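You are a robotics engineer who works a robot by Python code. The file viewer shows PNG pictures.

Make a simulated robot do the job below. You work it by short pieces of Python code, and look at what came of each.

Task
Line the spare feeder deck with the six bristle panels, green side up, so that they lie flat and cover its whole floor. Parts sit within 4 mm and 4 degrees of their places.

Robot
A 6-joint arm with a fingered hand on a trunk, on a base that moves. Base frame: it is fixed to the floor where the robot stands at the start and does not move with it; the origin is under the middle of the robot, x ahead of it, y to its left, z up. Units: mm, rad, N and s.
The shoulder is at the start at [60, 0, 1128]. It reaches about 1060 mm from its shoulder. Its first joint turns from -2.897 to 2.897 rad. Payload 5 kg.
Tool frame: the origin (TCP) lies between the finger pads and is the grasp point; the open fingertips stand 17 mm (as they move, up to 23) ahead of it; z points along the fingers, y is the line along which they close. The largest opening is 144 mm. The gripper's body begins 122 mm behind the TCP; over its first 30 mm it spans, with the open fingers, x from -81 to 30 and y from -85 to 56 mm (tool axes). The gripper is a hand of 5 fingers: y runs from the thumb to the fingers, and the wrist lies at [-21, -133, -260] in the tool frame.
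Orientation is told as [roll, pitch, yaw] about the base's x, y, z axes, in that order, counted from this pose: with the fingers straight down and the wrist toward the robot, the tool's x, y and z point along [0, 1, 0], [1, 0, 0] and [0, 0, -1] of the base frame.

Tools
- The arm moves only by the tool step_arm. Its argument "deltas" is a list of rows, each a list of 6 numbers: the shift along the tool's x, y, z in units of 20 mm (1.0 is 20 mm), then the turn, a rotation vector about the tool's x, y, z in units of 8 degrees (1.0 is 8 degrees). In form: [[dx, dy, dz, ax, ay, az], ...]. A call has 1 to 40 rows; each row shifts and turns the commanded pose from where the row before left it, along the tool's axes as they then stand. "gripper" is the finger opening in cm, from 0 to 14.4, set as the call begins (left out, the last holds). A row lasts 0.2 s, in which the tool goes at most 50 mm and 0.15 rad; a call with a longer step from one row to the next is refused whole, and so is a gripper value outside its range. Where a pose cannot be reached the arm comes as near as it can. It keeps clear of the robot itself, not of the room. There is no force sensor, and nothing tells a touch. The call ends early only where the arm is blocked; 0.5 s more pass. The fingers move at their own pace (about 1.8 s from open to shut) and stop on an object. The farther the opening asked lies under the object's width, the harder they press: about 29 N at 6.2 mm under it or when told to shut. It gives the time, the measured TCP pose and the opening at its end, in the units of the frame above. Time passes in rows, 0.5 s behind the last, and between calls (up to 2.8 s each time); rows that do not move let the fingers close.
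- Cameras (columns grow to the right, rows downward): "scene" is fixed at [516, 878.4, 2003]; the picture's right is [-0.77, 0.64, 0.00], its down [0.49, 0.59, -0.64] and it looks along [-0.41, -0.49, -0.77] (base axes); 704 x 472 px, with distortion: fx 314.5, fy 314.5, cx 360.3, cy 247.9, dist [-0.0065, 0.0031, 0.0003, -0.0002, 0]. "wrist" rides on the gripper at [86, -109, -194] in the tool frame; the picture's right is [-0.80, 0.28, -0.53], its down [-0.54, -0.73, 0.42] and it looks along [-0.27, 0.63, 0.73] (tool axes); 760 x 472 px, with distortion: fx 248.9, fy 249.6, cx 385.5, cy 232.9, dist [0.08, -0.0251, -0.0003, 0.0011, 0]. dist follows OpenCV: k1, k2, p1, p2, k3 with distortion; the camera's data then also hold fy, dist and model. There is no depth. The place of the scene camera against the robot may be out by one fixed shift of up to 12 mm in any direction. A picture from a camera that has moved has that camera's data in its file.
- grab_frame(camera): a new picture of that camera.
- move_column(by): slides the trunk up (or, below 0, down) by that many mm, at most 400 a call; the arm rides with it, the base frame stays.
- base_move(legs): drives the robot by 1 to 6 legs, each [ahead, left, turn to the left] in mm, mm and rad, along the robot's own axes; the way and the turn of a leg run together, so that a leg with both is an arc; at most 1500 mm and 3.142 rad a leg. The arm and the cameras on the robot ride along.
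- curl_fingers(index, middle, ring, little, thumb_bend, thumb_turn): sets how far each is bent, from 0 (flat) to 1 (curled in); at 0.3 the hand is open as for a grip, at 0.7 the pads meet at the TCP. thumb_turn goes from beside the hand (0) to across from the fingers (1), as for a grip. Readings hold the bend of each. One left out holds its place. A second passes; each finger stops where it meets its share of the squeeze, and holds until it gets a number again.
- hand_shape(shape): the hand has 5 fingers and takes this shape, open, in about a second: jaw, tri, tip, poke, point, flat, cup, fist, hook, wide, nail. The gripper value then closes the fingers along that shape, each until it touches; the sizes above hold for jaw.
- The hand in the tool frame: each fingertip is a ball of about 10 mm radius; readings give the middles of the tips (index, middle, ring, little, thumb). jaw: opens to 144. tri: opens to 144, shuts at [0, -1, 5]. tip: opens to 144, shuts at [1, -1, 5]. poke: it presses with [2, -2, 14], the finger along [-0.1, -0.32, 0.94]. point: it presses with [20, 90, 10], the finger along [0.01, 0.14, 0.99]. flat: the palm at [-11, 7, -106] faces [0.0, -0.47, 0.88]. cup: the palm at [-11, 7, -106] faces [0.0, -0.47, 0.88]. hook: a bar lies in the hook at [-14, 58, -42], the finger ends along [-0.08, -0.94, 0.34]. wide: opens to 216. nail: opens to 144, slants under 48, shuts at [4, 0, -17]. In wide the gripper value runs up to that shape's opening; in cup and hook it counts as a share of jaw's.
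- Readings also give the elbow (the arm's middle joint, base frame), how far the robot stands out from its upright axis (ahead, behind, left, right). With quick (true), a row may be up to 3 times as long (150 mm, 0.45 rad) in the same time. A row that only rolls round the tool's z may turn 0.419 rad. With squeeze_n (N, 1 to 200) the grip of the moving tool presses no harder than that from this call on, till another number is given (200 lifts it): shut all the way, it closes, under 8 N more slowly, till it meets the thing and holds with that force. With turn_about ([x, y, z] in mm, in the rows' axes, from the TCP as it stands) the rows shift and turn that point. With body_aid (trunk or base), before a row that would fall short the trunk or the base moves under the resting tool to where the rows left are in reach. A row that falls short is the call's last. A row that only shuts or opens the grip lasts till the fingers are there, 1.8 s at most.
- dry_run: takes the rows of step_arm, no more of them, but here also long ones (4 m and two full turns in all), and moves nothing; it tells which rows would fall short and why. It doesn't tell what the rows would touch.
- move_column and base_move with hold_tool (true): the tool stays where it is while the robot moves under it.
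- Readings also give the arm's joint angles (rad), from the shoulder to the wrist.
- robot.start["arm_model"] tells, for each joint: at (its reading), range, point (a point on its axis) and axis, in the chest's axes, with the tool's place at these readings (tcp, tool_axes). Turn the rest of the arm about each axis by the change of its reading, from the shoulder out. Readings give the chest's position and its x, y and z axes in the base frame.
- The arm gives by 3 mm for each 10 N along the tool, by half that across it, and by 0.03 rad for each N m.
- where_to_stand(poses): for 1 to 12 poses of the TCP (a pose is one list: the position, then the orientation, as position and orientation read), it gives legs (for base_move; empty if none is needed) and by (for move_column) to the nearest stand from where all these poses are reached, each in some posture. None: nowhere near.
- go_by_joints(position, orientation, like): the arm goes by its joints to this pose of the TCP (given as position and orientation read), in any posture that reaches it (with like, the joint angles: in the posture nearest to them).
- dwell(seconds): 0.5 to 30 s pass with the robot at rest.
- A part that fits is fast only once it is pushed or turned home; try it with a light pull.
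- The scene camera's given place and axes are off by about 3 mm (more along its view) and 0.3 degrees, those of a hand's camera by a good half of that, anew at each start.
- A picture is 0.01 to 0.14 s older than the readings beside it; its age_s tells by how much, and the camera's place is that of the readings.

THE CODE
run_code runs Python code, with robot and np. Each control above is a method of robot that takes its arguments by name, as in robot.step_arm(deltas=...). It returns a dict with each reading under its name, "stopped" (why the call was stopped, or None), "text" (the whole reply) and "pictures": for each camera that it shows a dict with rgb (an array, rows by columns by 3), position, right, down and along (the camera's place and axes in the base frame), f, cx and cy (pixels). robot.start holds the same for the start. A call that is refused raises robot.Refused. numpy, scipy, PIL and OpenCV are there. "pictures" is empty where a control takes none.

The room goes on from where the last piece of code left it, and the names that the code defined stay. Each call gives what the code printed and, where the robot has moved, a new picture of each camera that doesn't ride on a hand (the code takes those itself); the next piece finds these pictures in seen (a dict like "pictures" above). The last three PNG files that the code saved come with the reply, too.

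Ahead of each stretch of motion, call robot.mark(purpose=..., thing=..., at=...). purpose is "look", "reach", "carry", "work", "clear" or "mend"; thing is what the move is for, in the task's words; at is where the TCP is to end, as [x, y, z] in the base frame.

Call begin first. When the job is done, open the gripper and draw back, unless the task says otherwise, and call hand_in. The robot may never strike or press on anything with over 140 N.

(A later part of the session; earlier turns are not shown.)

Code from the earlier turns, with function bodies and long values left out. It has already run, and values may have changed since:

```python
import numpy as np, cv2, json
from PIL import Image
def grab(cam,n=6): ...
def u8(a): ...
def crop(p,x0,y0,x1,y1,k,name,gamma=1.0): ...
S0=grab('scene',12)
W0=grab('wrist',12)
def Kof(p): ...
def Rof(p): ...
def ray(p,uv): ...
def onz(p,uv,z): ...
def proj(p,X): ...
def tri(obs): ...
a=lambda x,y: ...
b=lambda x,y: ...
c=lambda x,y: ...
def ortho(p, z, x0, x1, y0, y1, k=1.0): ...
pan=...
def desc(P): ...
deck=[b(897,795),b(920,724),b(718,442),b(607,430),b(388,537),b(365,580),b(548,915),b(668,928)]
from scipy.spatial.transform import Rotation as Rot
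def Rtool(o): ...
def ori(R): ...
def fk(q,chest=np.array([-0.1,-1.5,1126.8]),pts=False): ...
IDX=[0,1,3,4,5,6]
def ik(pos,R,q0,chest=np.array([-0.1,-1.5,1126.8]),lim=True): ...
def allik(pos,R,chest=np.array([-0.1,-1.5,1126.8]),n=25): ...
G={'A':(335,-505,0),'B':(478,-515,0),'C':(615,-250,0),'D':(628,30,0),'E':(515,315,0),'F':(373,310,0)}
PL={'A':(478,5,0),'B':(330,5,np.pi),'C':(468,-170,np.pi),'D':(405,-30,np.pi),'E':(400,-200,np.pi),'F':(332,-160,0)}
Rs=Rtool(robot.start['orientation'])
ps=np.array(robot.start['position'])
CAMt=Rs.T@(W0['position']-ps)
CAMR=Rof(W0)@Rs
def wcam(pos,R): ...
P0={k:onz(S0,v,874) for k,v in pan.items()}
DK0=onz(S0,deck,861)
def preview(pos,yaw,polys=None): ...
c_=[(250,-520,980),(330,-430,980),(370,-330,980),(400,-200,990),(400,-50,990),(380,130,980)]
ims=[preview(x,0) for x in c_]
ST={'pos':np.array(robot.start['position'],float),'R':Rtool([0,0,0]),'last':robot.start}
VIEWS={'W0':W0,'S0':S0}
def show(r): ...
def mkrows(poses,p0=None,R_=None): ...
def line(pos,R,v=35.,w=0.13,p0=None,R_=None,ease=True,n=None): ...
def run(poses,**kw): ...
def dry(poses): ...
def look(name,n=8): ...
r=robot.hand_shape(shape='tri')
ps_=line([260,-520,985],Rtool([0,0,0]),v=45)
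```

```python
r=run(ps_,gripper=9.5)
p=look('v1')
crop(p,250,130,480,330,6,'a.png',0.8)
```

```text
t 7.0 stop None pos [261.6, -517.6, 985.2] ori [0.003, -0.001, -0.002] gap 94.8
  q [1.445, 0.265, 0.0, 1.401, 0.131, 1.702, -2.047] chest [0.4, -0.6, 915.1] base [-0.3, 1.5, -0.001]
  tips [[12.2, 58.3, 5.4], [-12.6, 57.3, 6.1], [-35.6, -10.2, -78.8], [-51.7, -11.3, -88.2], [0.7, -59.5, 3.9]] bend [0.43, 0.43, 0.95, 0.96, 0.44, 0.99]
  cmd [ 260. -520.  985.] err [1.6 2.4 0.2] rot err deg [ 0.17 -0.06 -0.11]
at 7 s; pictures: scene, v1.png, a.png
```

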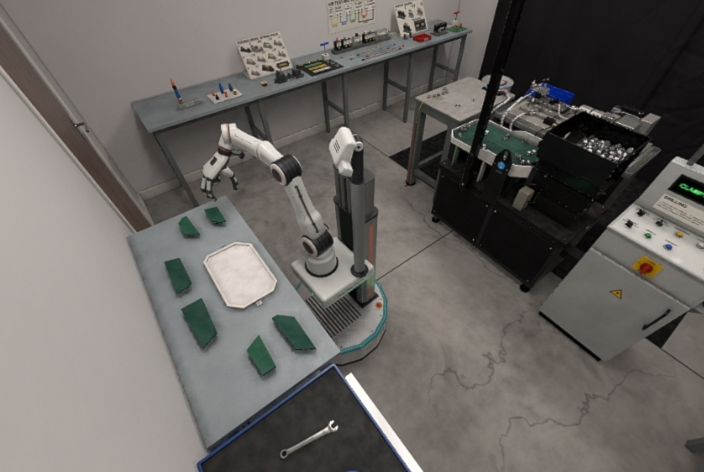

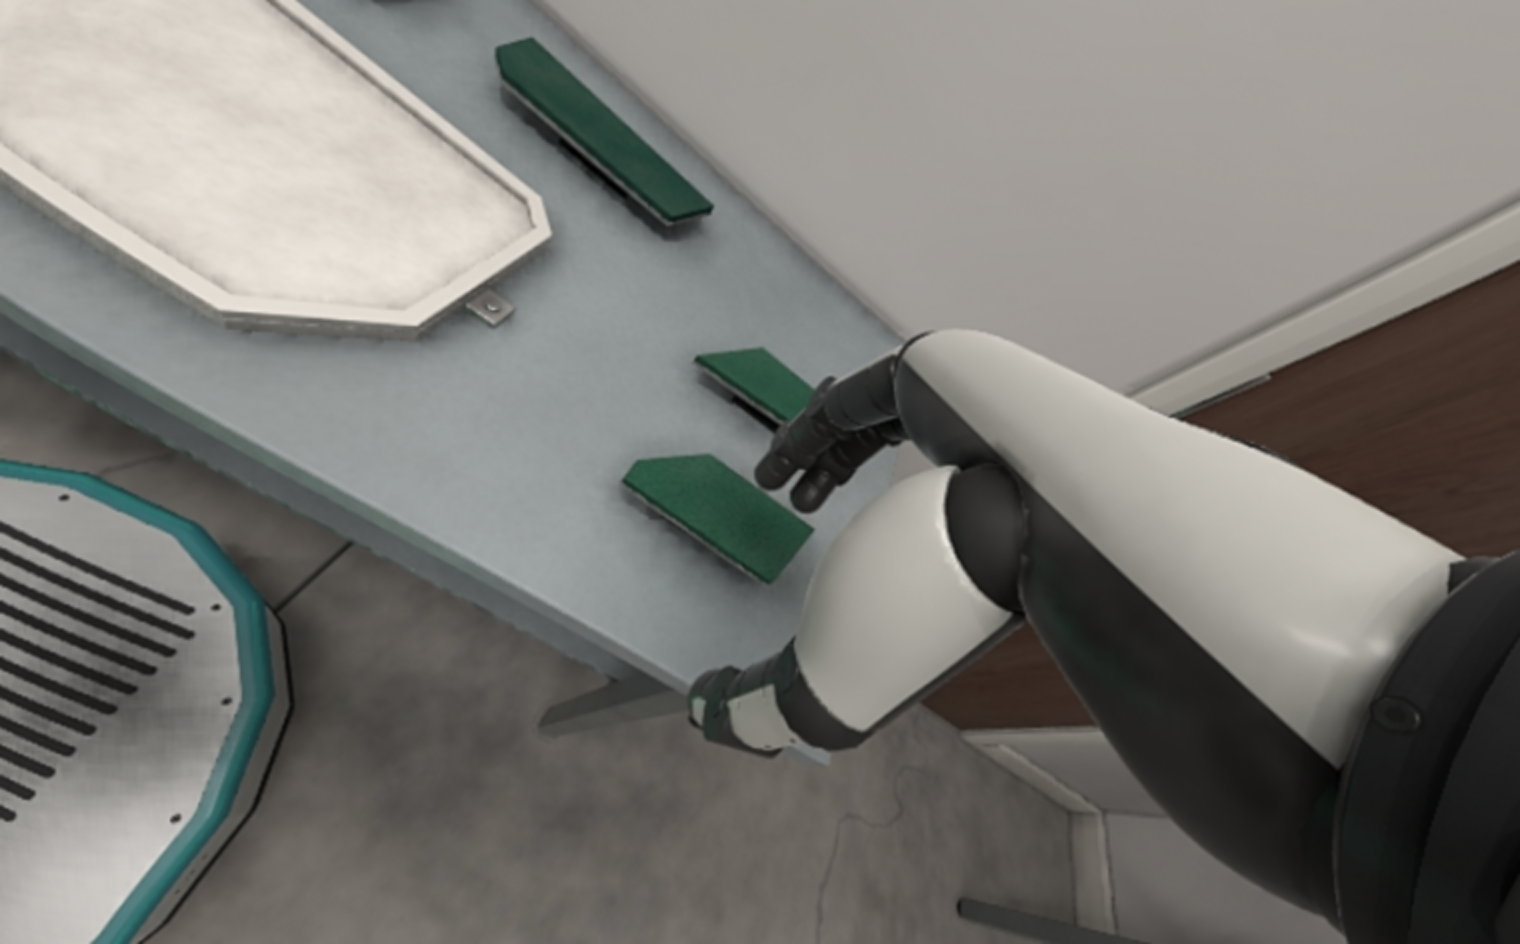

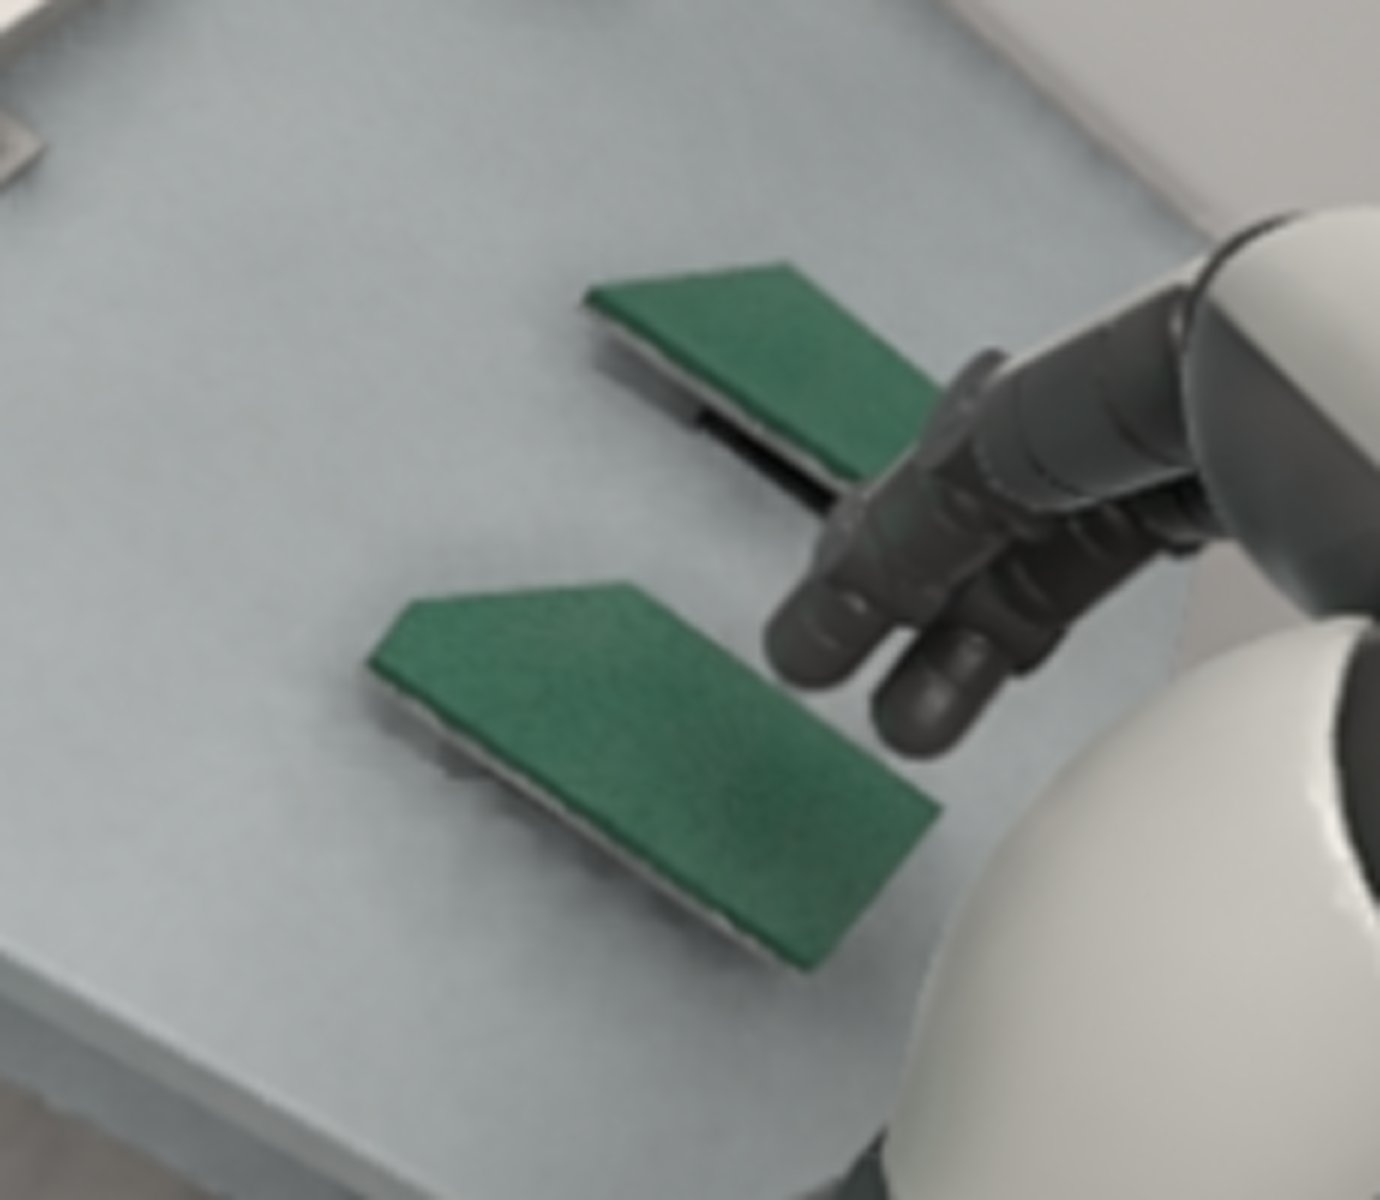

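```python
Y0=Rtool([0,0,0])
ps_=line([420,-340,990],Y0,v=45); r=run(ps_); p=look('v2')
ps_=line([440,-200,990],Y0,v=45); r=run(ps_); p=look('v3')
```

```text
t 8.9 stop None pos [421.5, -339.3, 989.4] ori [-0.003, 0.004, -0.002] gap 94.8
  q [1.005, -0.07, 0.0, 1.785, 0.223, 1.323, -1.557] chest [0.7, -0.1, 915.1] base [-0.3, 1.5, -0.001]
  tips [[11.3, 56.9, 6.3], [-12.6, 57.3, 6.1], [-35.6, -10.2, -78.8], [-51.7, -11.3, -88.2], [0.7, -59.5, 3.9]] bend [0.44, 0.43, 0.95, 0.96, 0.44, 0.99]
  cmd [ 420. -340.  990.] err [ 1.5  0.7 -0.6] rot err deg [-0.17  0.23 -0.11]
t 10.4 stop None pos [441.5, -197.2, 987.4] ori [0.0, 0.0, -0.001] gap 94.8
  q [0.723, -0.344, 0.0, 2.04, 0.178, 1.159, -1.216] chest [0.1, -0.5, 913.9] base [-0.3, 1.5, -0.001]
  tips [[11.3, 56.9, 6.3], [-12.6, 57.3, 6.1], [-35.6, -10.2, -78.8], [-51.7, -11.3, -88.2], [0.7, -59.5, 3.9]] bend [0.44, 0.43, 0.95, 0.96, 0.44, 0.99]
  cmd [ 440. -200.  990.] err [ 1.5  2.8 -2.6] rot err deg [ 0.   -0.   -0.06]
at 10 s; pictures: scene, v2.png, v3.png
```

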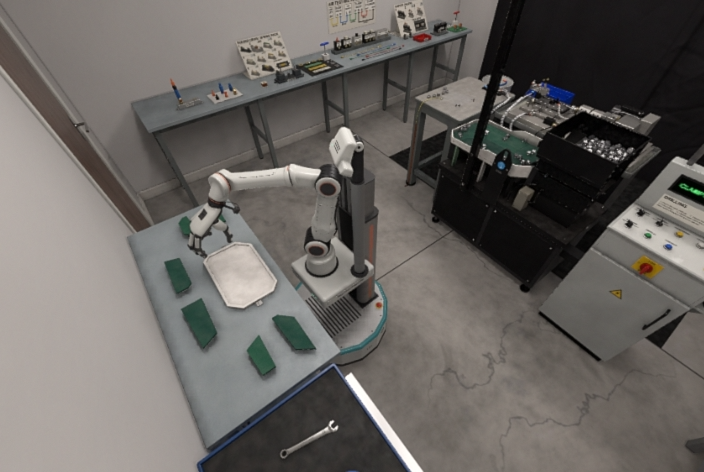

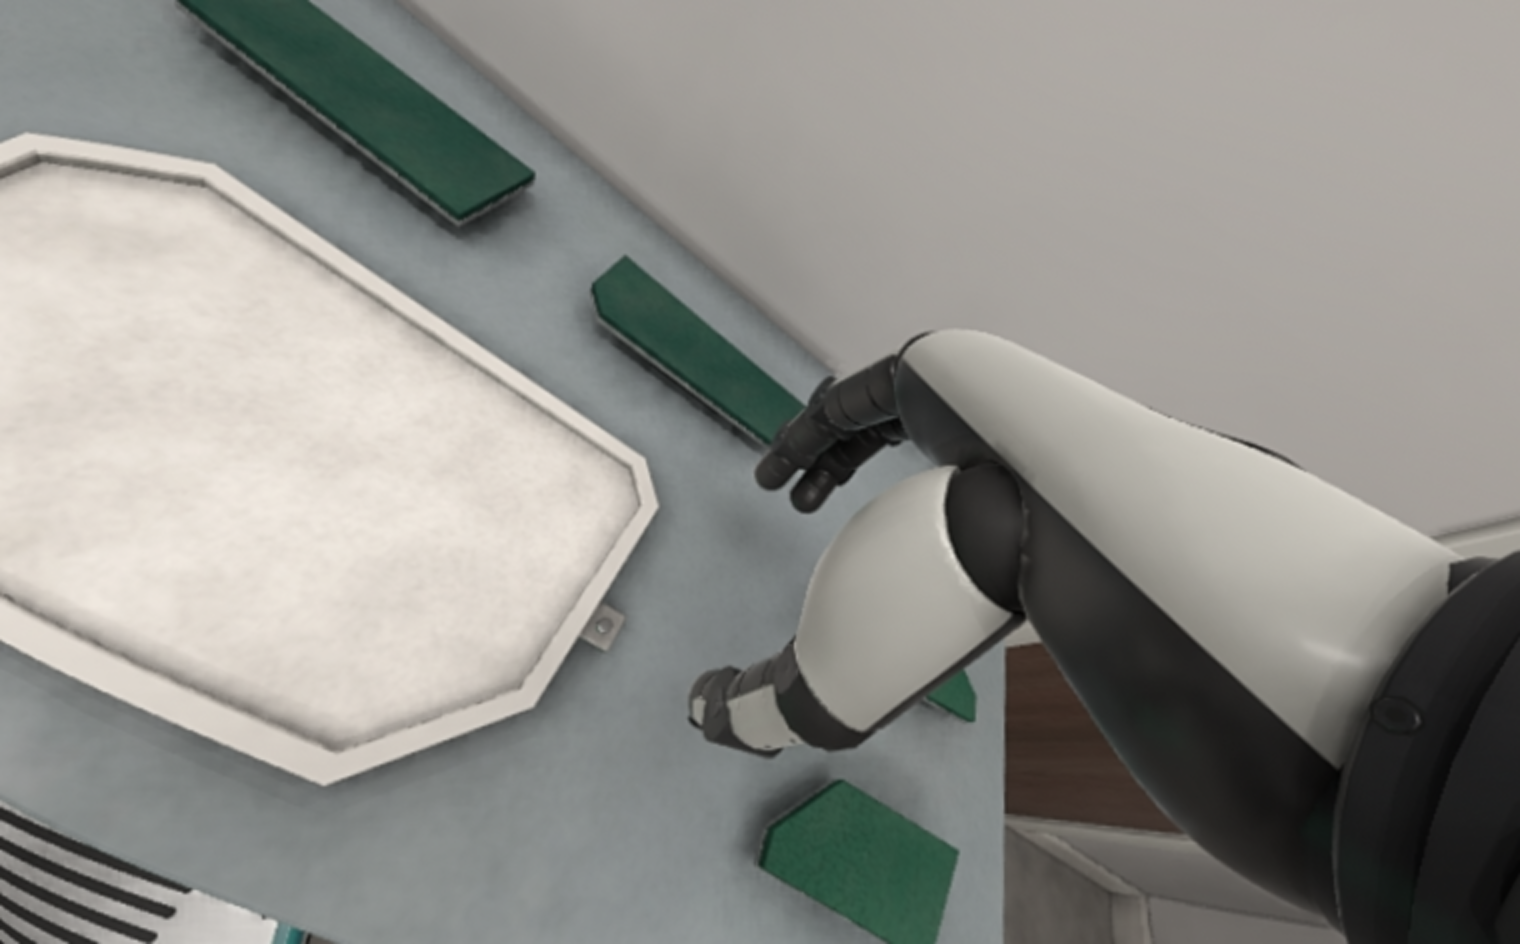

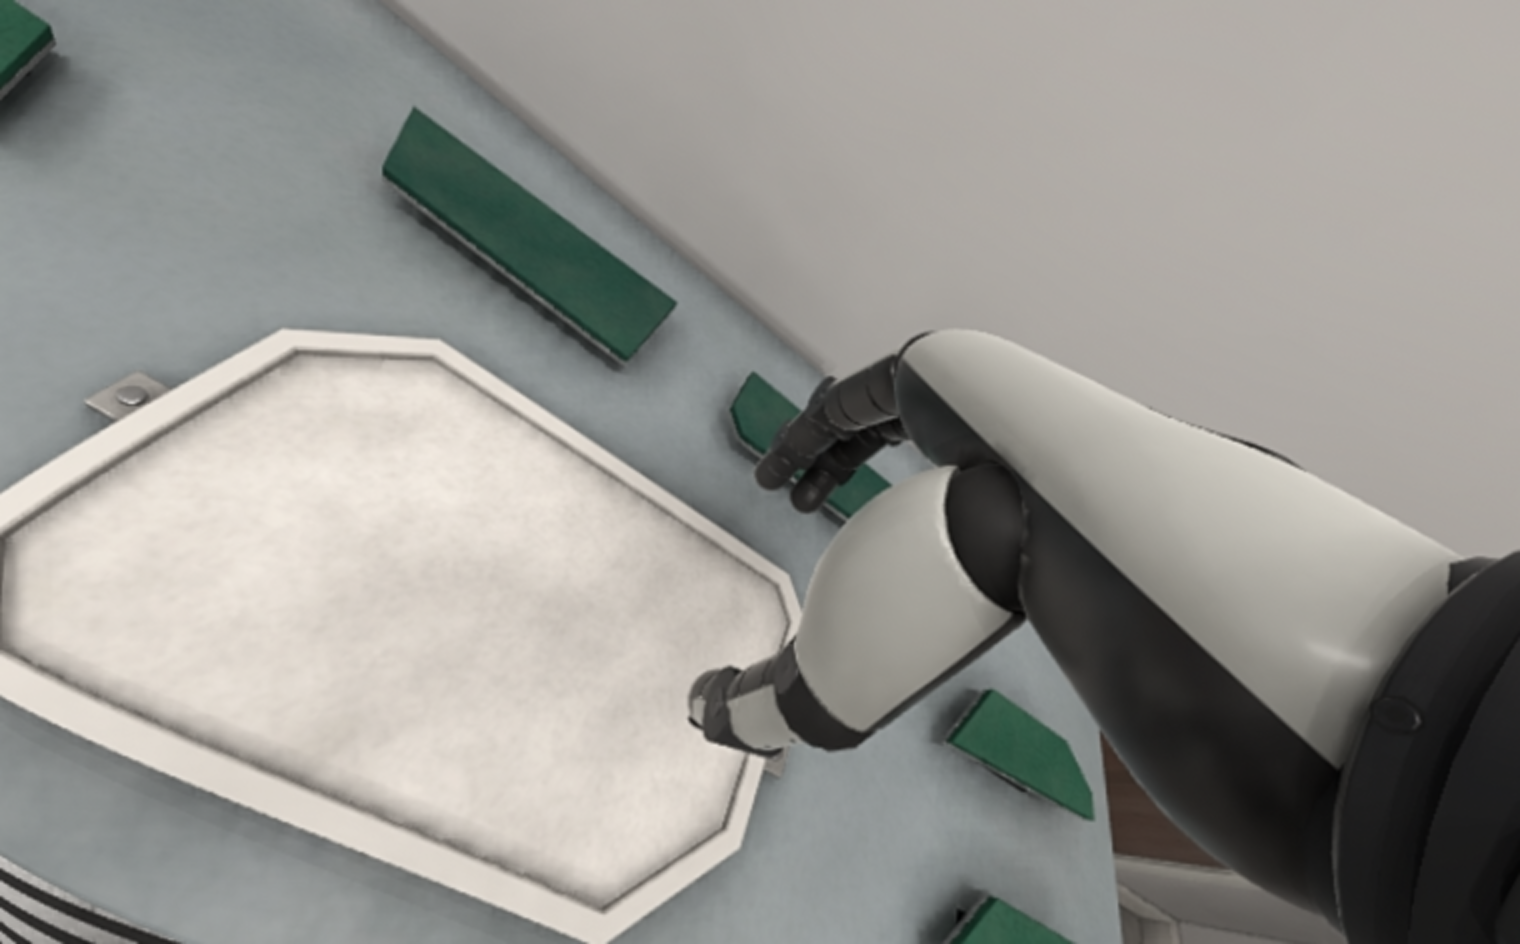

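```python
ps_=line([445,-20,985],Y0,v=45); r=run(ps_); p=look('v4')
ps_=line([405,190,965],Y0,v=45); r=run(ps_); p=look('v5')
```

```text
t 11.6 stop None pos [441.9, -157.3, 986.7] ori [0.001, 0.0, -0.001] gap 94.8
  q [0.625, -0.414, 0.0, 2.098, 0.14, 1.122, -1.093] chest [0.0, -0.4, 913.9] base [-0.3, 1.5, -0.001]
  tips [[11.3, 56.9, 6.3], [-12.6, 57.3, 6.1], [-35.6, -10.2, -78.8], [-51.7, -11.3, -88.2], [0.7, -59.5, 3.9]] bend [0.44, 0.43, 0.95, 0.96, 0.44, 0.99]
  cmd [445. -20. 985.] err [  -3.1 -137.3    1.7] rot err deg [ 0.06 -0.   -0.06]
t 11.9 stop None pos [441.9, -157.3, 986.7] ori [0.001, 0.0, -0.001] gap 94.8
  q [0.625, -0.414, 0.0, 2.098, 0.14, 1.122, -1.093] chest [0.0, -0.4, 913.9] base [-0.3, 1.5, -0.001]
  tips [[11.3, 56.9, 6.3], [-12.6, 57.3, 6.1], [-35.6, -10.2, -78.8], [-51.7, -11.3, -88.2], [0.7, -59.5, 3.9]] bend [0.44, 0.43, 0.95, 0.96, 0.44, 0.99]
  cmd [405. 190. 965.] err [  36.9 -347.3   21.7] rot err deg [ 0.06 -0.   -0.06]
at 12 s; pictures: scene, v4.png, v5.png
```

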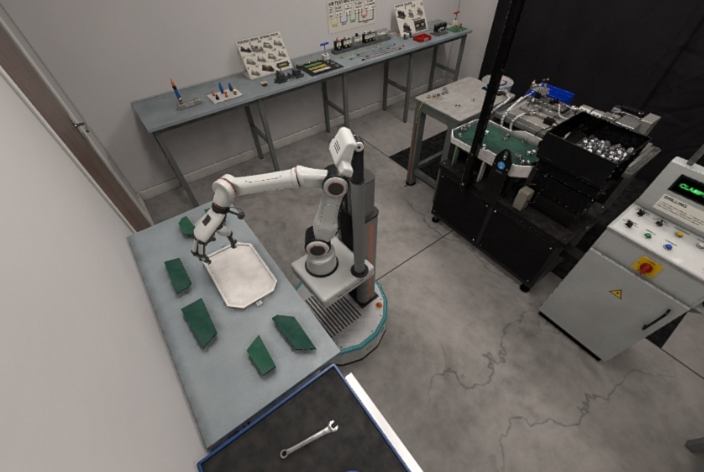

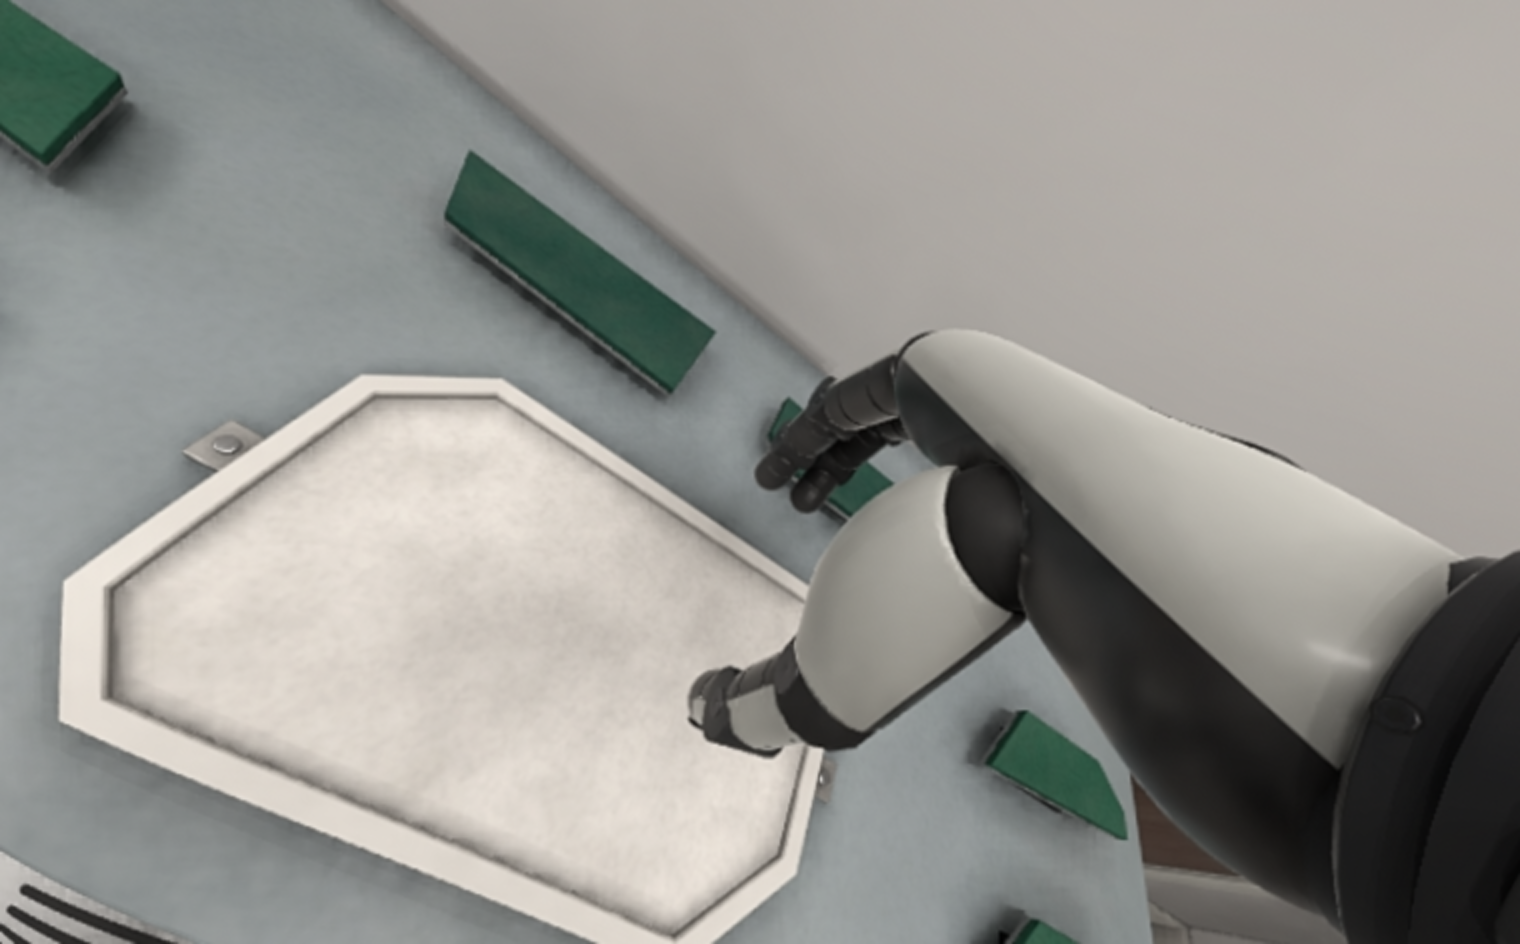

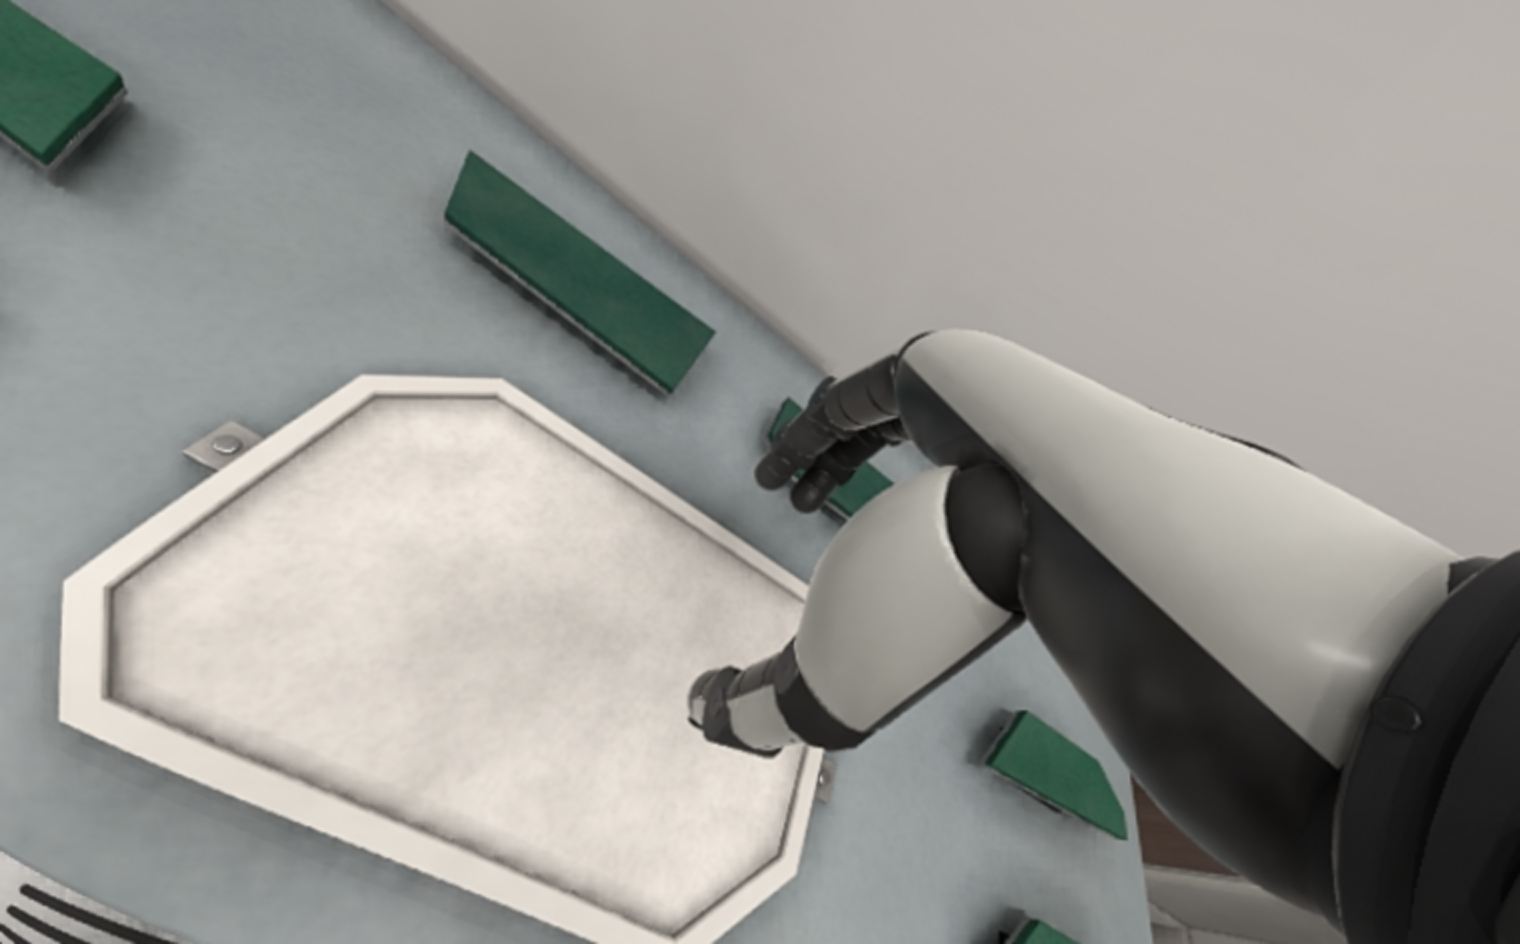

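```python
print(ST['last']['text'])
del VIEWS['v5']
def sync():
    r=ST['last'];ST['pos']=np.array(r['position'],float);ST['R']=Rtool(r['orientation'])
sync()
dry(line([445,-20,985],Y0,v=45))
dry(line([520,-20,985],Y0,v=45))
dry(line([332,-160,880],Y0,v=45))
```

```text
clock: 11.9
position: [441.9, -157.3, 986.7]
orientation: [0.001, 0.0, -0.001]
finger_gap: 94.8
shape: tri
bend: [0.44, 0.43, 0.95, 0.96, 0.44, 0.99]
fingertips: [[11.3, 56.9, 6.3], [-12.6, 57.3, 6.1], [-35.6, -10.2, -78.8], [-51.7, -11.3, -88.2], [0.7, -59.5, 3.9]]
joint angles: [0.625, -0.414, 0.0, 2.098, 0.14, 1.122, -1.093]
elbow: [-26.3, 63.0, 1253.2]
out of reach, approached as far as the arm can: row 1 (row 1: the arm would meet the robot's body; short by 22.0 mm and 0.0 rad)
joints allow a turn about the tool's z of: [0.0, -1.571]
trunk travel left (down, up): [-322.0, 268.0]
robot x, y, heading: [-0.3, 1.5, -0.001]
stands out: [542.0, 319.0, 319.0, 319.0]
chest position: [0.0, -0.4, 913.9]
chest axes: [[1.0, 0.0, -0.0001], [0.0, 1.0, -0.0001], [0.0001, 0.0001, 1.0]]
would fall short: row 1, 2, 3, 4, 5 (row 1: the arm would meet the robot's body; short by 16.0 mm and 0.0 rad; the last pose is in reach with the trunk moved by 100.0 mm; with body_aid the robot looks for a place from which the rows are in reach)
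fingertips at the last pose, as now bent (base frame): [[501.0, -8.0, 979.0], [502.0, -33.0, 979.0], [434.0, -55.0, 1064.0], [433.0, -72.0, 1073.0], [385.0, -20.0, 981.0]]
every row is in reach
fingertips at the last pose, as now bent (base frame): [[576.0, -8.0, 979.0], [577.0, -33.0, 979.0], [509.0, -55.0, 1064.0], [508.0, -72.0, 1073.0], [460.0, -20.0, 981.0]]
would fall short: row 1, 2, 3, 4, 5 (row 1: the arm would meet the robot's body; short by 18.0 mm and 0.0 rad; no clear posture reaches the last pose from here; it does with the base 0.0 mm ahead and 100.0 to the left; it does with the tool turned by [0.192, 0.192, 0.0] rad about the base axes; with body_aid the robot looks for a place from which the rows are in reach)
fingertips at the last pose, as now bent (base frame): [[388.0, -149.0, 875.0], [389.0, -174.0, 875.0], [321.0, -195.0, 960.0], [320.0, -212.0, 969.0], [272.0, -161.0, 877.0]]
at 12 s; pictures: scene
```

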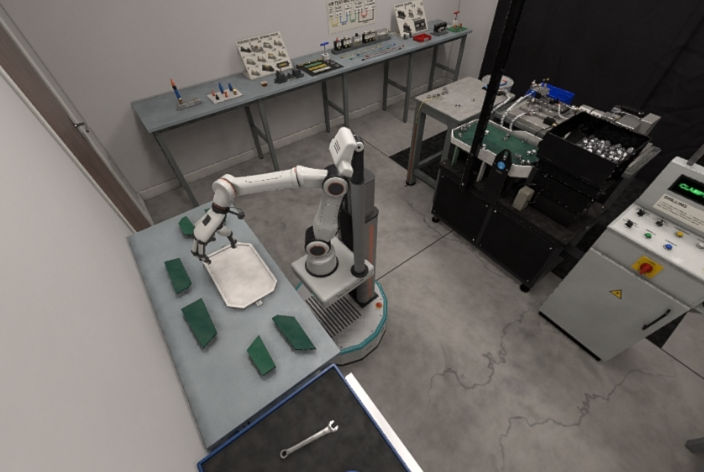

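```python
def RY(deg): return Rtool([0,0,np.radians(deg)])
def wp2poses(wps,step=60):
    out=[];p0=ST['pos'];y0=YAW[0]
    for x,y,z,yw in wps:
        n=max(1,int(np.ceil(abs(yw-y0)/step)))
        for i in range(1,n+1):
            out.append((p0+(np.array([x,y,z])-p0)*i/n,RY(y0+(yw-y0)*i/n)))
        p0=np.array([x,y,z],float);y0=yw
    return out
YAW=[0.]
def jsim(poses,ch=None,sub=4,q=None):
    q=np.array(ST['last']['joint angles']) if q is None else q;ch=np.array(ST['last']['chest position']) if ch is None else ch
    p0,R_=ST['pos'],ST['R'];Q=[]
    for p,R in poses:
        for pp,RR in line(p,R,p0=p0,R_=R_,n=sub):
            q,e=ik(pp,RR,q,ch,lim=False)
        Q.append(q);p0,R_=p,R
        print(p,'%.0f'%np.degrees(ori(R)[2]),q[IDX],'e %.3f'%e)
    return Q
w=[(470,40,985,-90),(373,310,950,-181),(373,310,875,-181),(373,310,930,-181),(332,-160,920,-181),(332,-160,865,-181),(332,-160,930,-181),(335,-505,930,-181),(335,-505,875,-181),(478,5,920,-181),(478,5,865,-181)]
pp=wp2poses(w);jsim(pp);dry(pp)
w=[(470,-170,950,-180),(468,-170,865,-184),(400,-200,865,-184),(405,-30,865,-184),(330,5,865,-184),(330,5,940,-184),(478,-515,940,0),(478,-515,875,0)]
pp=wp2poses(w);jsim(pp);dry(pp)
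```

```text
[455.95 -58.65 985.85] -45 [-0.07 -0.47  2.14 -0.89  1.27  0.66] e 0.000
[470.  40. 985.] -90 [-0.42 -0.08  1.8  -1.3   2.09  1.29] e 0.000
[421.5 175.  967.5] -136 [-0.57  0.21  1.51 -1.39  2.81  1.66] e 0.000
[373. 310. 950.] 179 [-0.64  0.3   1.44 -0.56  2.47  2.87] e 0.000
[373. 310. 875.] 179 [-0.64  0.33  1.57 -0.39  2.19  2.99] e 0.000
[373. 310. 930.] 179 [-0.64  0.31  1.48 -0.51  2.39  2.91] e 0.000
[ 332. -160.  920.] 179 [ 0.34 -0.04  1.92 -1.1   2.39  1.92] e 0.000
[ 332. -160.  865.] 179 [ 0.34  0.01  2.01 -0.95  2.16  2.09] e 0.000
[ 332. -160.  930.] 179 [ 0.34 -0.04  1.9  -1.14  2.44  1.88] e 0.000
[ 335. -505.  930.] 179 [ 0.87  0.57  1.1  -1.42  2.42  1.3 ] e 0.000
[ 335. -505.  875.] 179 [ 0.87  0.58  1.22 -1.27  2.22  1.5 ] e 0.000
[478.   5. 920.] 179 [-0.04  0.3   1.51 -1.03  2.6   2.14] e 0.000
[478.   5. 865.] 179 [-0.04  0.34  1.6  -0.84  2.35  2.33] e 0.000
would fall short: row 1, 2, 3, 4, 5, 6, 7, 8, 9, 10, 11, 12, 13 (row 1: the arm would meet the robot's body; short by 100.0 mm and 0.768 rad; another posture of the arm reaches the last pose; with body_aid the robot looks for a place from which the rows are in reach)
fingertips at the last pose, as now bent (base frame): [[419.0, -7.0, 859.0], [419.0, 18.0, 859.0], [487.0, 40.0, 944.0], [489.0, 57.0, 953.0], [536.0, 3.0, 861.0]]
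[ 451.27 -161.53  974.47] -60 [ 0.19 -0.4   2.11 -0.89  1.23  0.71] e 0.000
[ 460.63 -165.77  962.23] -120 [ 0.09  0.    1.77 -1.26  2.03  1.36] e 0.000
[ 470. -170.  950.] -180 [ 0.27  0.33  1.4  -1.38  2.76  1.64] e 0.000
[ 468. -170.  865.] 176 [ 0.29  0.37  1.55 -1.01  2.35  2.05] e 0.000
[ 400. -200.  865.] 176 [ 0.38  0.22  1.75 -0.99  2.24  2.05] e 0.000
[405. -30. 865.] 176 [ 0.04  0.14  1.85 -0.79  2.25  2.36] e 0.000
[330.   5. 865.] 176 [-0.04 -0.06  2.08 -0.71  2.2   2.47] e 0.000
[330.   5. 940.] 176 [-0.04 -0.12  1.95 -0.94  2.54  2.24] e 0.000
[ 367. -125.  940.] -138 [ 0.05 -0.15  1.99 -1.24  2.22  1.58] e 0.000
[ 404. -255.  940.] -92 [ 0.36 -0.28  2.1  -1.06  1.39  1.07] e 0.000
[ 441. -385.  940.] -46 [ 0.84 -0.1   1.94 -0.16  0.77 -0.26] e 0.000
[ 478. -515.  940.] 0 [ 1.09  0.47  1.22  0.21  1.4  -1.64] e 0.000
[ 478. -515.  875.] 0 [ 1.09  0.49  1.35  0.31  1.25 -1.69] e 0.000
would fall short: row 1, 2, 3, 4, 5, 6, 7, 8, 9, 10, 11 (row 1: the arm would meet the robot's body; short by 15.0 mm and 1.03 rad; another posture of the arm reaches the last pose; with body_aid the robot looks for a place from which the rows are in reach)
fingertips at the last pose, as now bent (base frame): [[534.0, -503.0, 871.0], [535.0, -528.0, 871.0], [467.0, -550.0, 956.0], [466.0, -567.0, 965.0], [418.0, -516.0, 873.0]]
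at 12 s; pictures: scene
```

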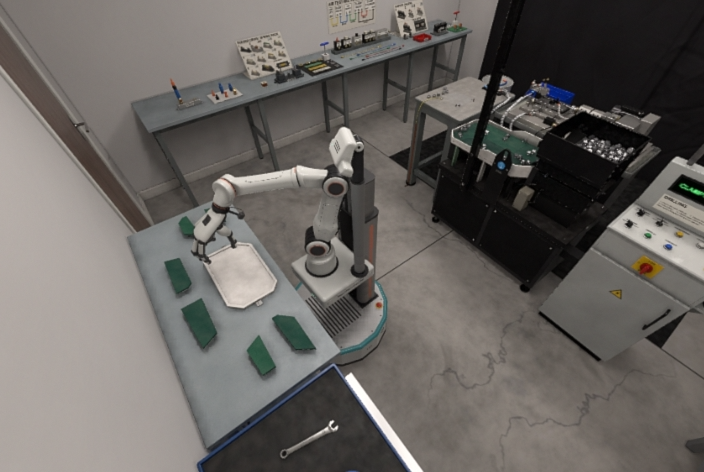

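```python
w=[(520,-100,960,-5),(470,40,950,-90),(373,310,930,-181),(373,310,875,-181),(373,310,930,-181),(332,-160,920,-181),(332,-160,865,-181),(332,-160,930,-181),(335,-505,930,-181),(335,-505,875,-181),(478,5,920,-181),(478,5,865,-181)]
pp=wp2poses(w);dry(pp)
w=[(520,-150,950,-5),(470,-170,930,-180),(468,-170,865,-184),(400,-200,865,-184),(405,-30,865,-184),(330,5,865,-184),(330,5,930,-184),(478,-515,930,0),(478,-515,875,0)]
pp=wp2poses(w);dry(pp)
w=[(520,-100,960,0),(500,100,950,0),(373,310,930,0),(373,310,875,0),(515,315,875,0),(628,30,875,0),(615,-250,875,0)]
pp=wp2poses(w);dry(pp)
```

```text
every row is in reach
fingertips at the last pose, as now bent (base frame): [[419.0, -7.0, 859.0], [419.0, 18.0, 859.0], [487.0, 40.0, 944.0], [488.0, 57.0, 953.0], [536.0, 4.0, 861.0]]
every row is in reach
fingertips at the last pose, as now bent (base frame): [[534.0, -504.0, 871.0], [535.0, -529.0, 871.0], [468.0, -550.0, 956.0], [467.0, -567.0, 965.0], [418.0, -516.0, 873.0]]
every row is in reach
fingertips at the last pose, as now bent (base frame): [[671.0, -238.0, 870.0], [672.0, -263.0, 870.0], [604.0, -285.0, 955.0], [603.0, -302.0, 964.0], [555.0, -250.0, 872.0]]
at 12 s; pictures: scene
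```

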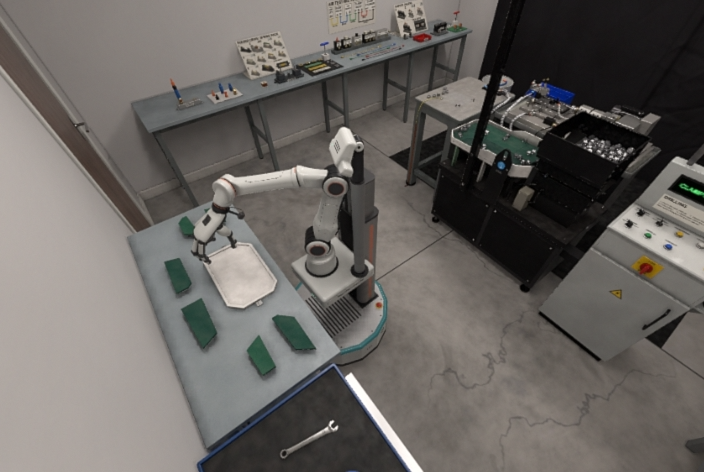

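```python
crop(VIEWS['v4'],0,0,110,110,10,'a.png',0.6)
crop(VIEWS['v4'],20,170,270,380,5,'b.png',1.5)
crop(VIEWS['v2'],190,50,400,240,6,'c.png',0.6)
```

```text
at 12 s; pictures: a.png, b.png, c.png
```

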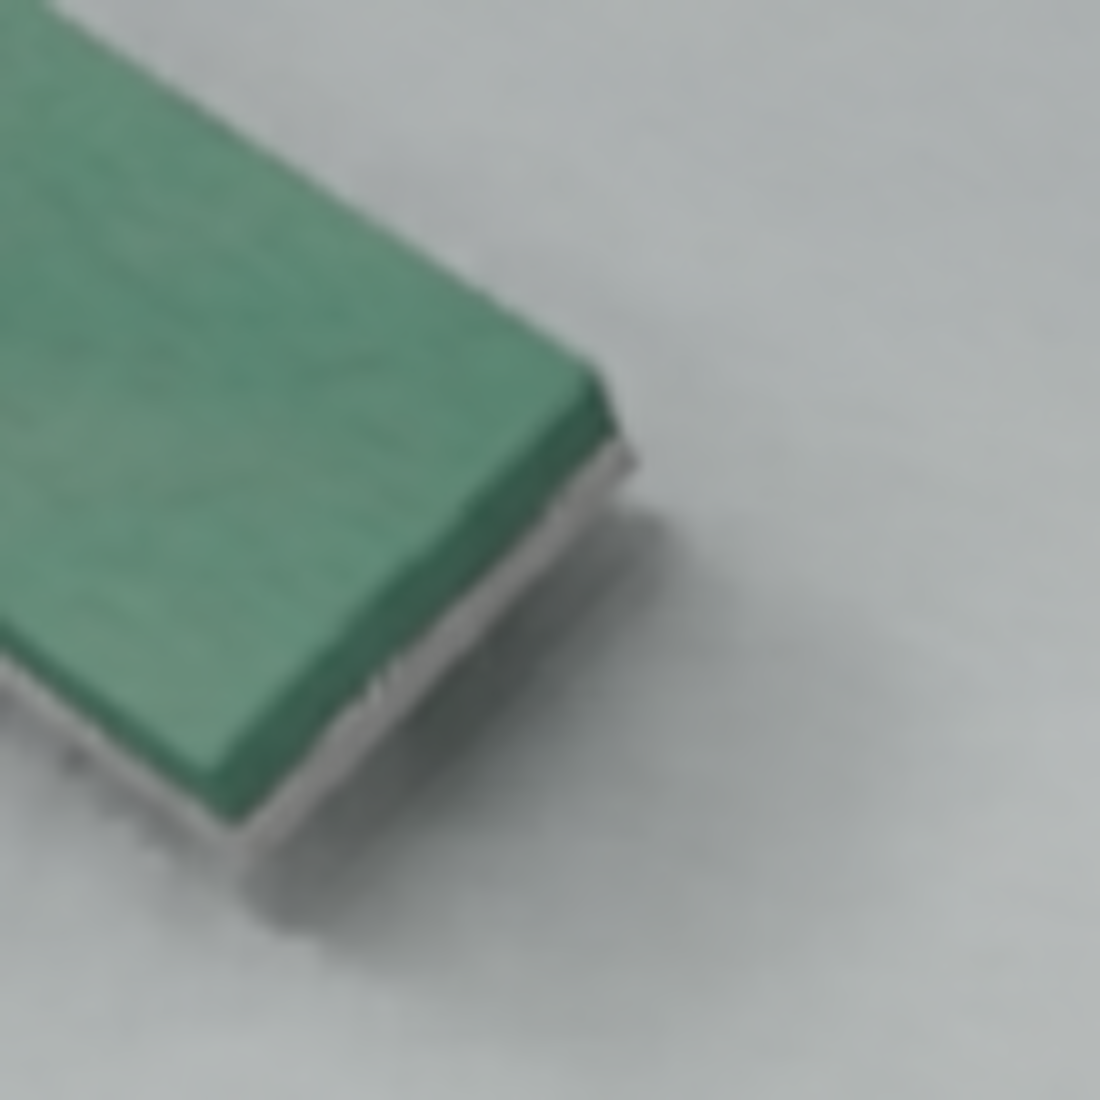

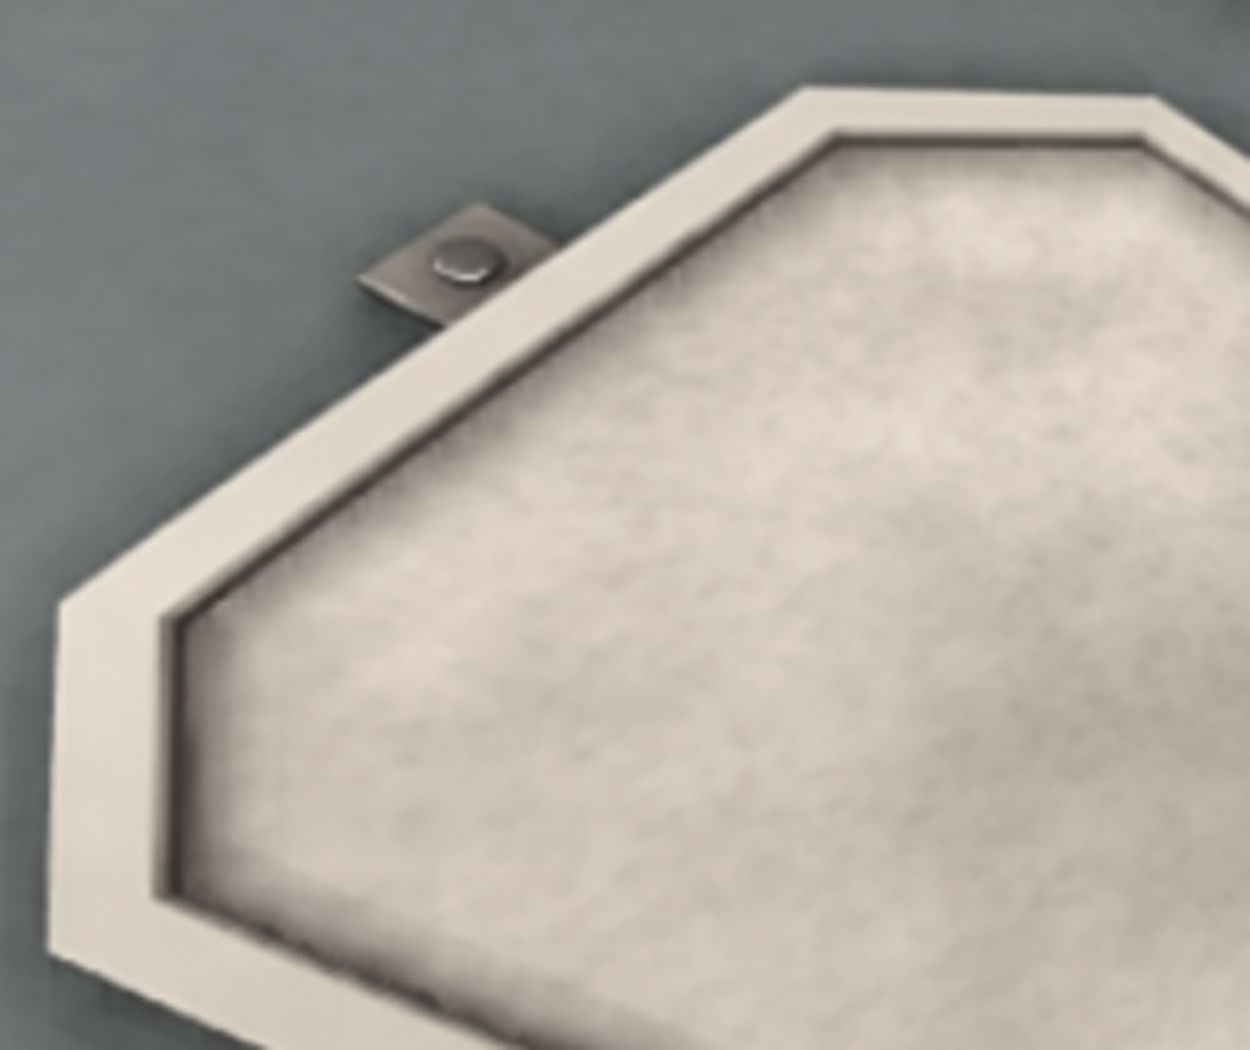

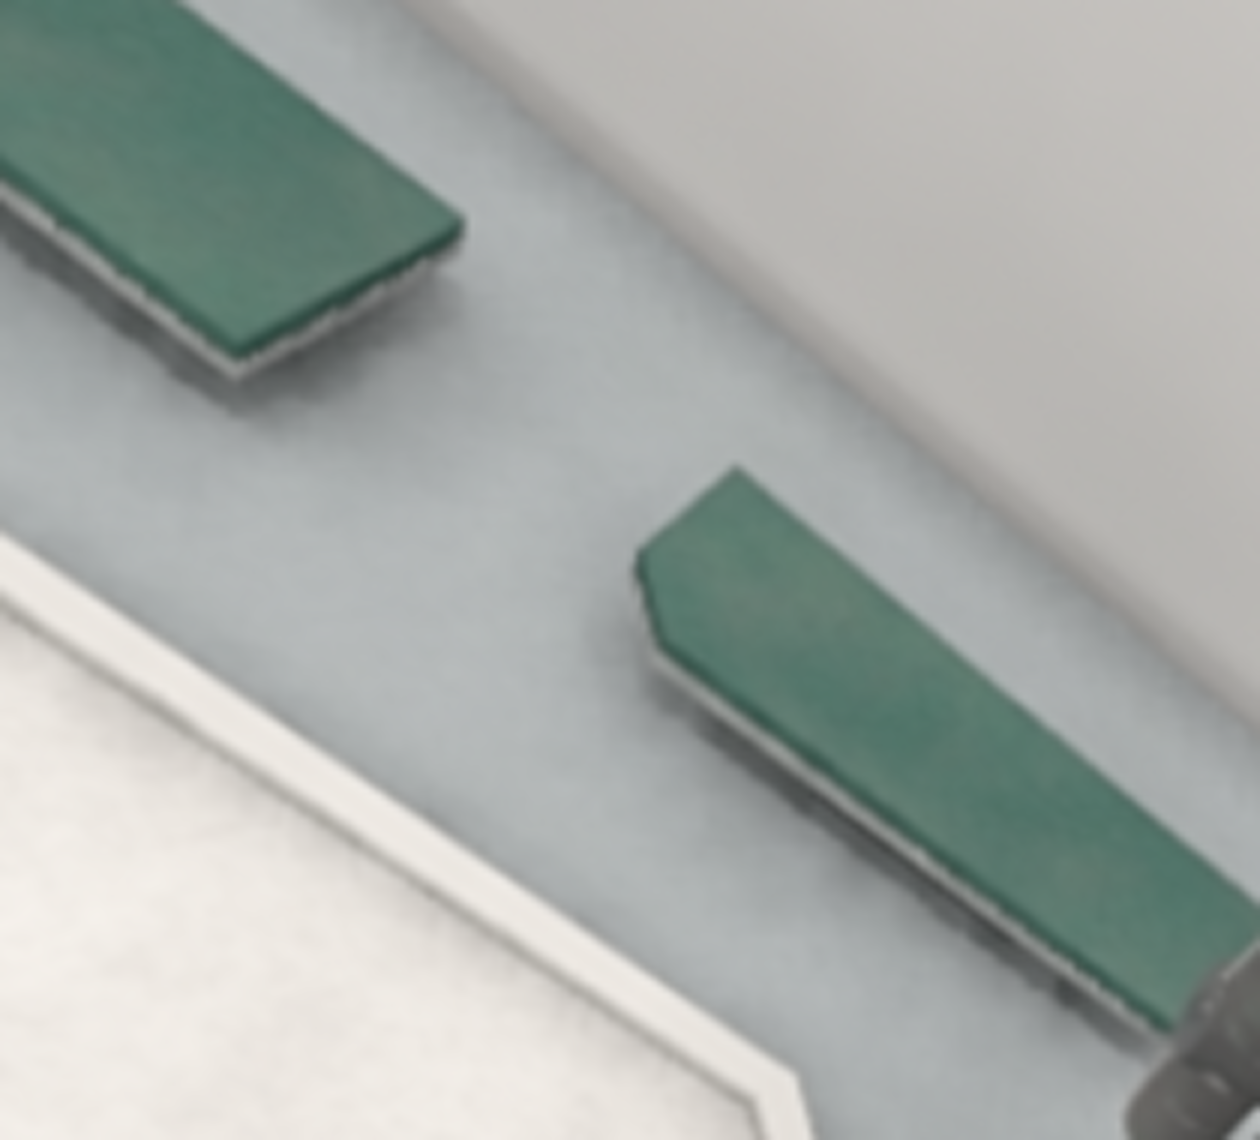

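```python
h=lambda x,y:np.array([(x+.5)/2-.5,(y+.5)/2-.5])
V=VIEWS
ob={'d1':{'v3':(2,538),'v4':(104,586)},'d8':{'v2':(37,152),'v3':(295,349),'v4':(374,393)},'d7':{'v2':(206,181),'v3':(438,358),'v4':(497,393)},
'd6':{'v1':(527,205),'v2':(633,466),'v3':(779,587)},'d5':{'v2':(643,505),'v3':(789,620)},'d4':{'v2':(523,688),'v3':(726,830),'v4':(782,858)},'d3':{'v2':(337,750),'v3':(603,909),'v4':(676,937)},
'D0':{'v2':(535,174),'v3':(677,303),'v4':(715,333)},'D1':{'v2':(459,214),'v3':(627,356),'v4':(671,388)},'D2':{'v3':(383,168),'v4':(445,213)},'D3':{'v3':(414,106),'v4':(470,150)},
'C4':{'v1':(532,37),'v2':(626,255),'v3':(752,372),'v4':(789,397)},'C3':{'v1':(496,46),'v2':(592,285)},
'B1':{'v1':(696,357),'v3':(948,736),'v4':(987,760)},'B2':{'v1':(762,347),'v3':(991,689),'v4':(1025,710)},'B0':{'v2':(975,719),'v3':(1094,818),'v4':(1127,838)},
'A0':{'v1':(813,529),'v2':(958,851)},'A2':{'v1':(623,479),'v2':(761,863)},'A3':{'v1':(637,461),'v2':(768,828)},'A4':{'v1':(709,454),'v2':(841,780),'v3':(992,896)}}
for k,o in ob.items():
    print(k,*tri([(V[v],h(*uv)) for v,uv in o.items()]))
```

```text
d1 [357.02  68.78 844.32] [array([-0.09,  0.07]), array([ 0.09, -0.07])]
d8 [484.01  53.93 864.82] [array([-0.95,  0.43]), array([0.87, 0.13]), array([-0.  , -0.57])]
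d7 [526.2    9.03 862.57] [array([0.26, 0.22]), array([-0.87, -0.5 ]), array([0.62, 0.31])]
d6 [ 512.16 -270.16  860.94] [array([ 0.67, -0.45]), array([-0.89,  1.24]), array([ 0.1, -0.7])]
d5 [ 496.25 -291.71  851.85] [array([-0.11,  0.13]), array([ 0.09, -0.13])]
d4 [ 359.94 -284.43  859.52] [array([-1.04,  1.21]), array([ 0.48, -0.05]), array([ 0.11, -1.27])]
d3 [ 312.61 -229.47  863.11] [array([-0.15, -0.15]), array([0.77, 0.39]), array([-0.64, -0.25])]
D0 [687.37 -85.6  878.38] [array([-0.32,  0.35]), array([-0.01,  0.4 ]), array([ 0.32, -0.69])]
D1 [605.8  -79.47 875.73] [array([-0.31,  0.31]), array([-0.1 ,  0.39]), array([ 0.37, -0.66])]
D2 [609.23 100.94 887.04] [array([-0.31,  0.45]), array([ 0.3 , -0.44])]
D3 [670.2  124.62 890.89] [array([-0.31,  0.54]), array([ 0.31, -0.51])]
C4 [ 674.12 -172.28  880.17] [array([0.08, 0.52]), array([-0.99,  0.04]), array([ 0.82, -0.22]), array([ 0.07, -0.23])]
C3 [ 618.83 -172.36  884.63] [array([-0.25,  0.04]), array([ 0.26, -0.07])]
B1 [ 469.9  -443.35  873.65] [array([-0.06,  0.01]), array([0.32, 0.5 ]), array([-0.28, -0.52])]
B2 [ 526.42 -488.47  877.32] [array([-0.88,  0.64]), array([ 0.63, -0.19]), array([ 0.39, -0.39])]
B0 [ 473.17 -613.48  875.91] [array([-0.49,  0.7 ]), array([ 0.37, -0.03]), array([ 0.07, -0.66])]
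A0 [ 381.02 -594.72  879.59] [array([ 0.17, -0.08]), array([-0.2 ,  0.08])]
A2 [ 331.27 -446.44  875.13] [array([ 0.17, -0.06]), array([-0.18,  0.12])]
A3 [ 348.06 -446.99  875.03] [array([-0.82,  0.28]), array([ 0.91, -0.52])]
A4 [ 387.59 -490.46  875.27] [array([-0.59,  0.66]), array([-0.7 , -0.75]), array([ 1.41, -0.  ])]
at 12 s; pictures: none, as the robot has not moved
```

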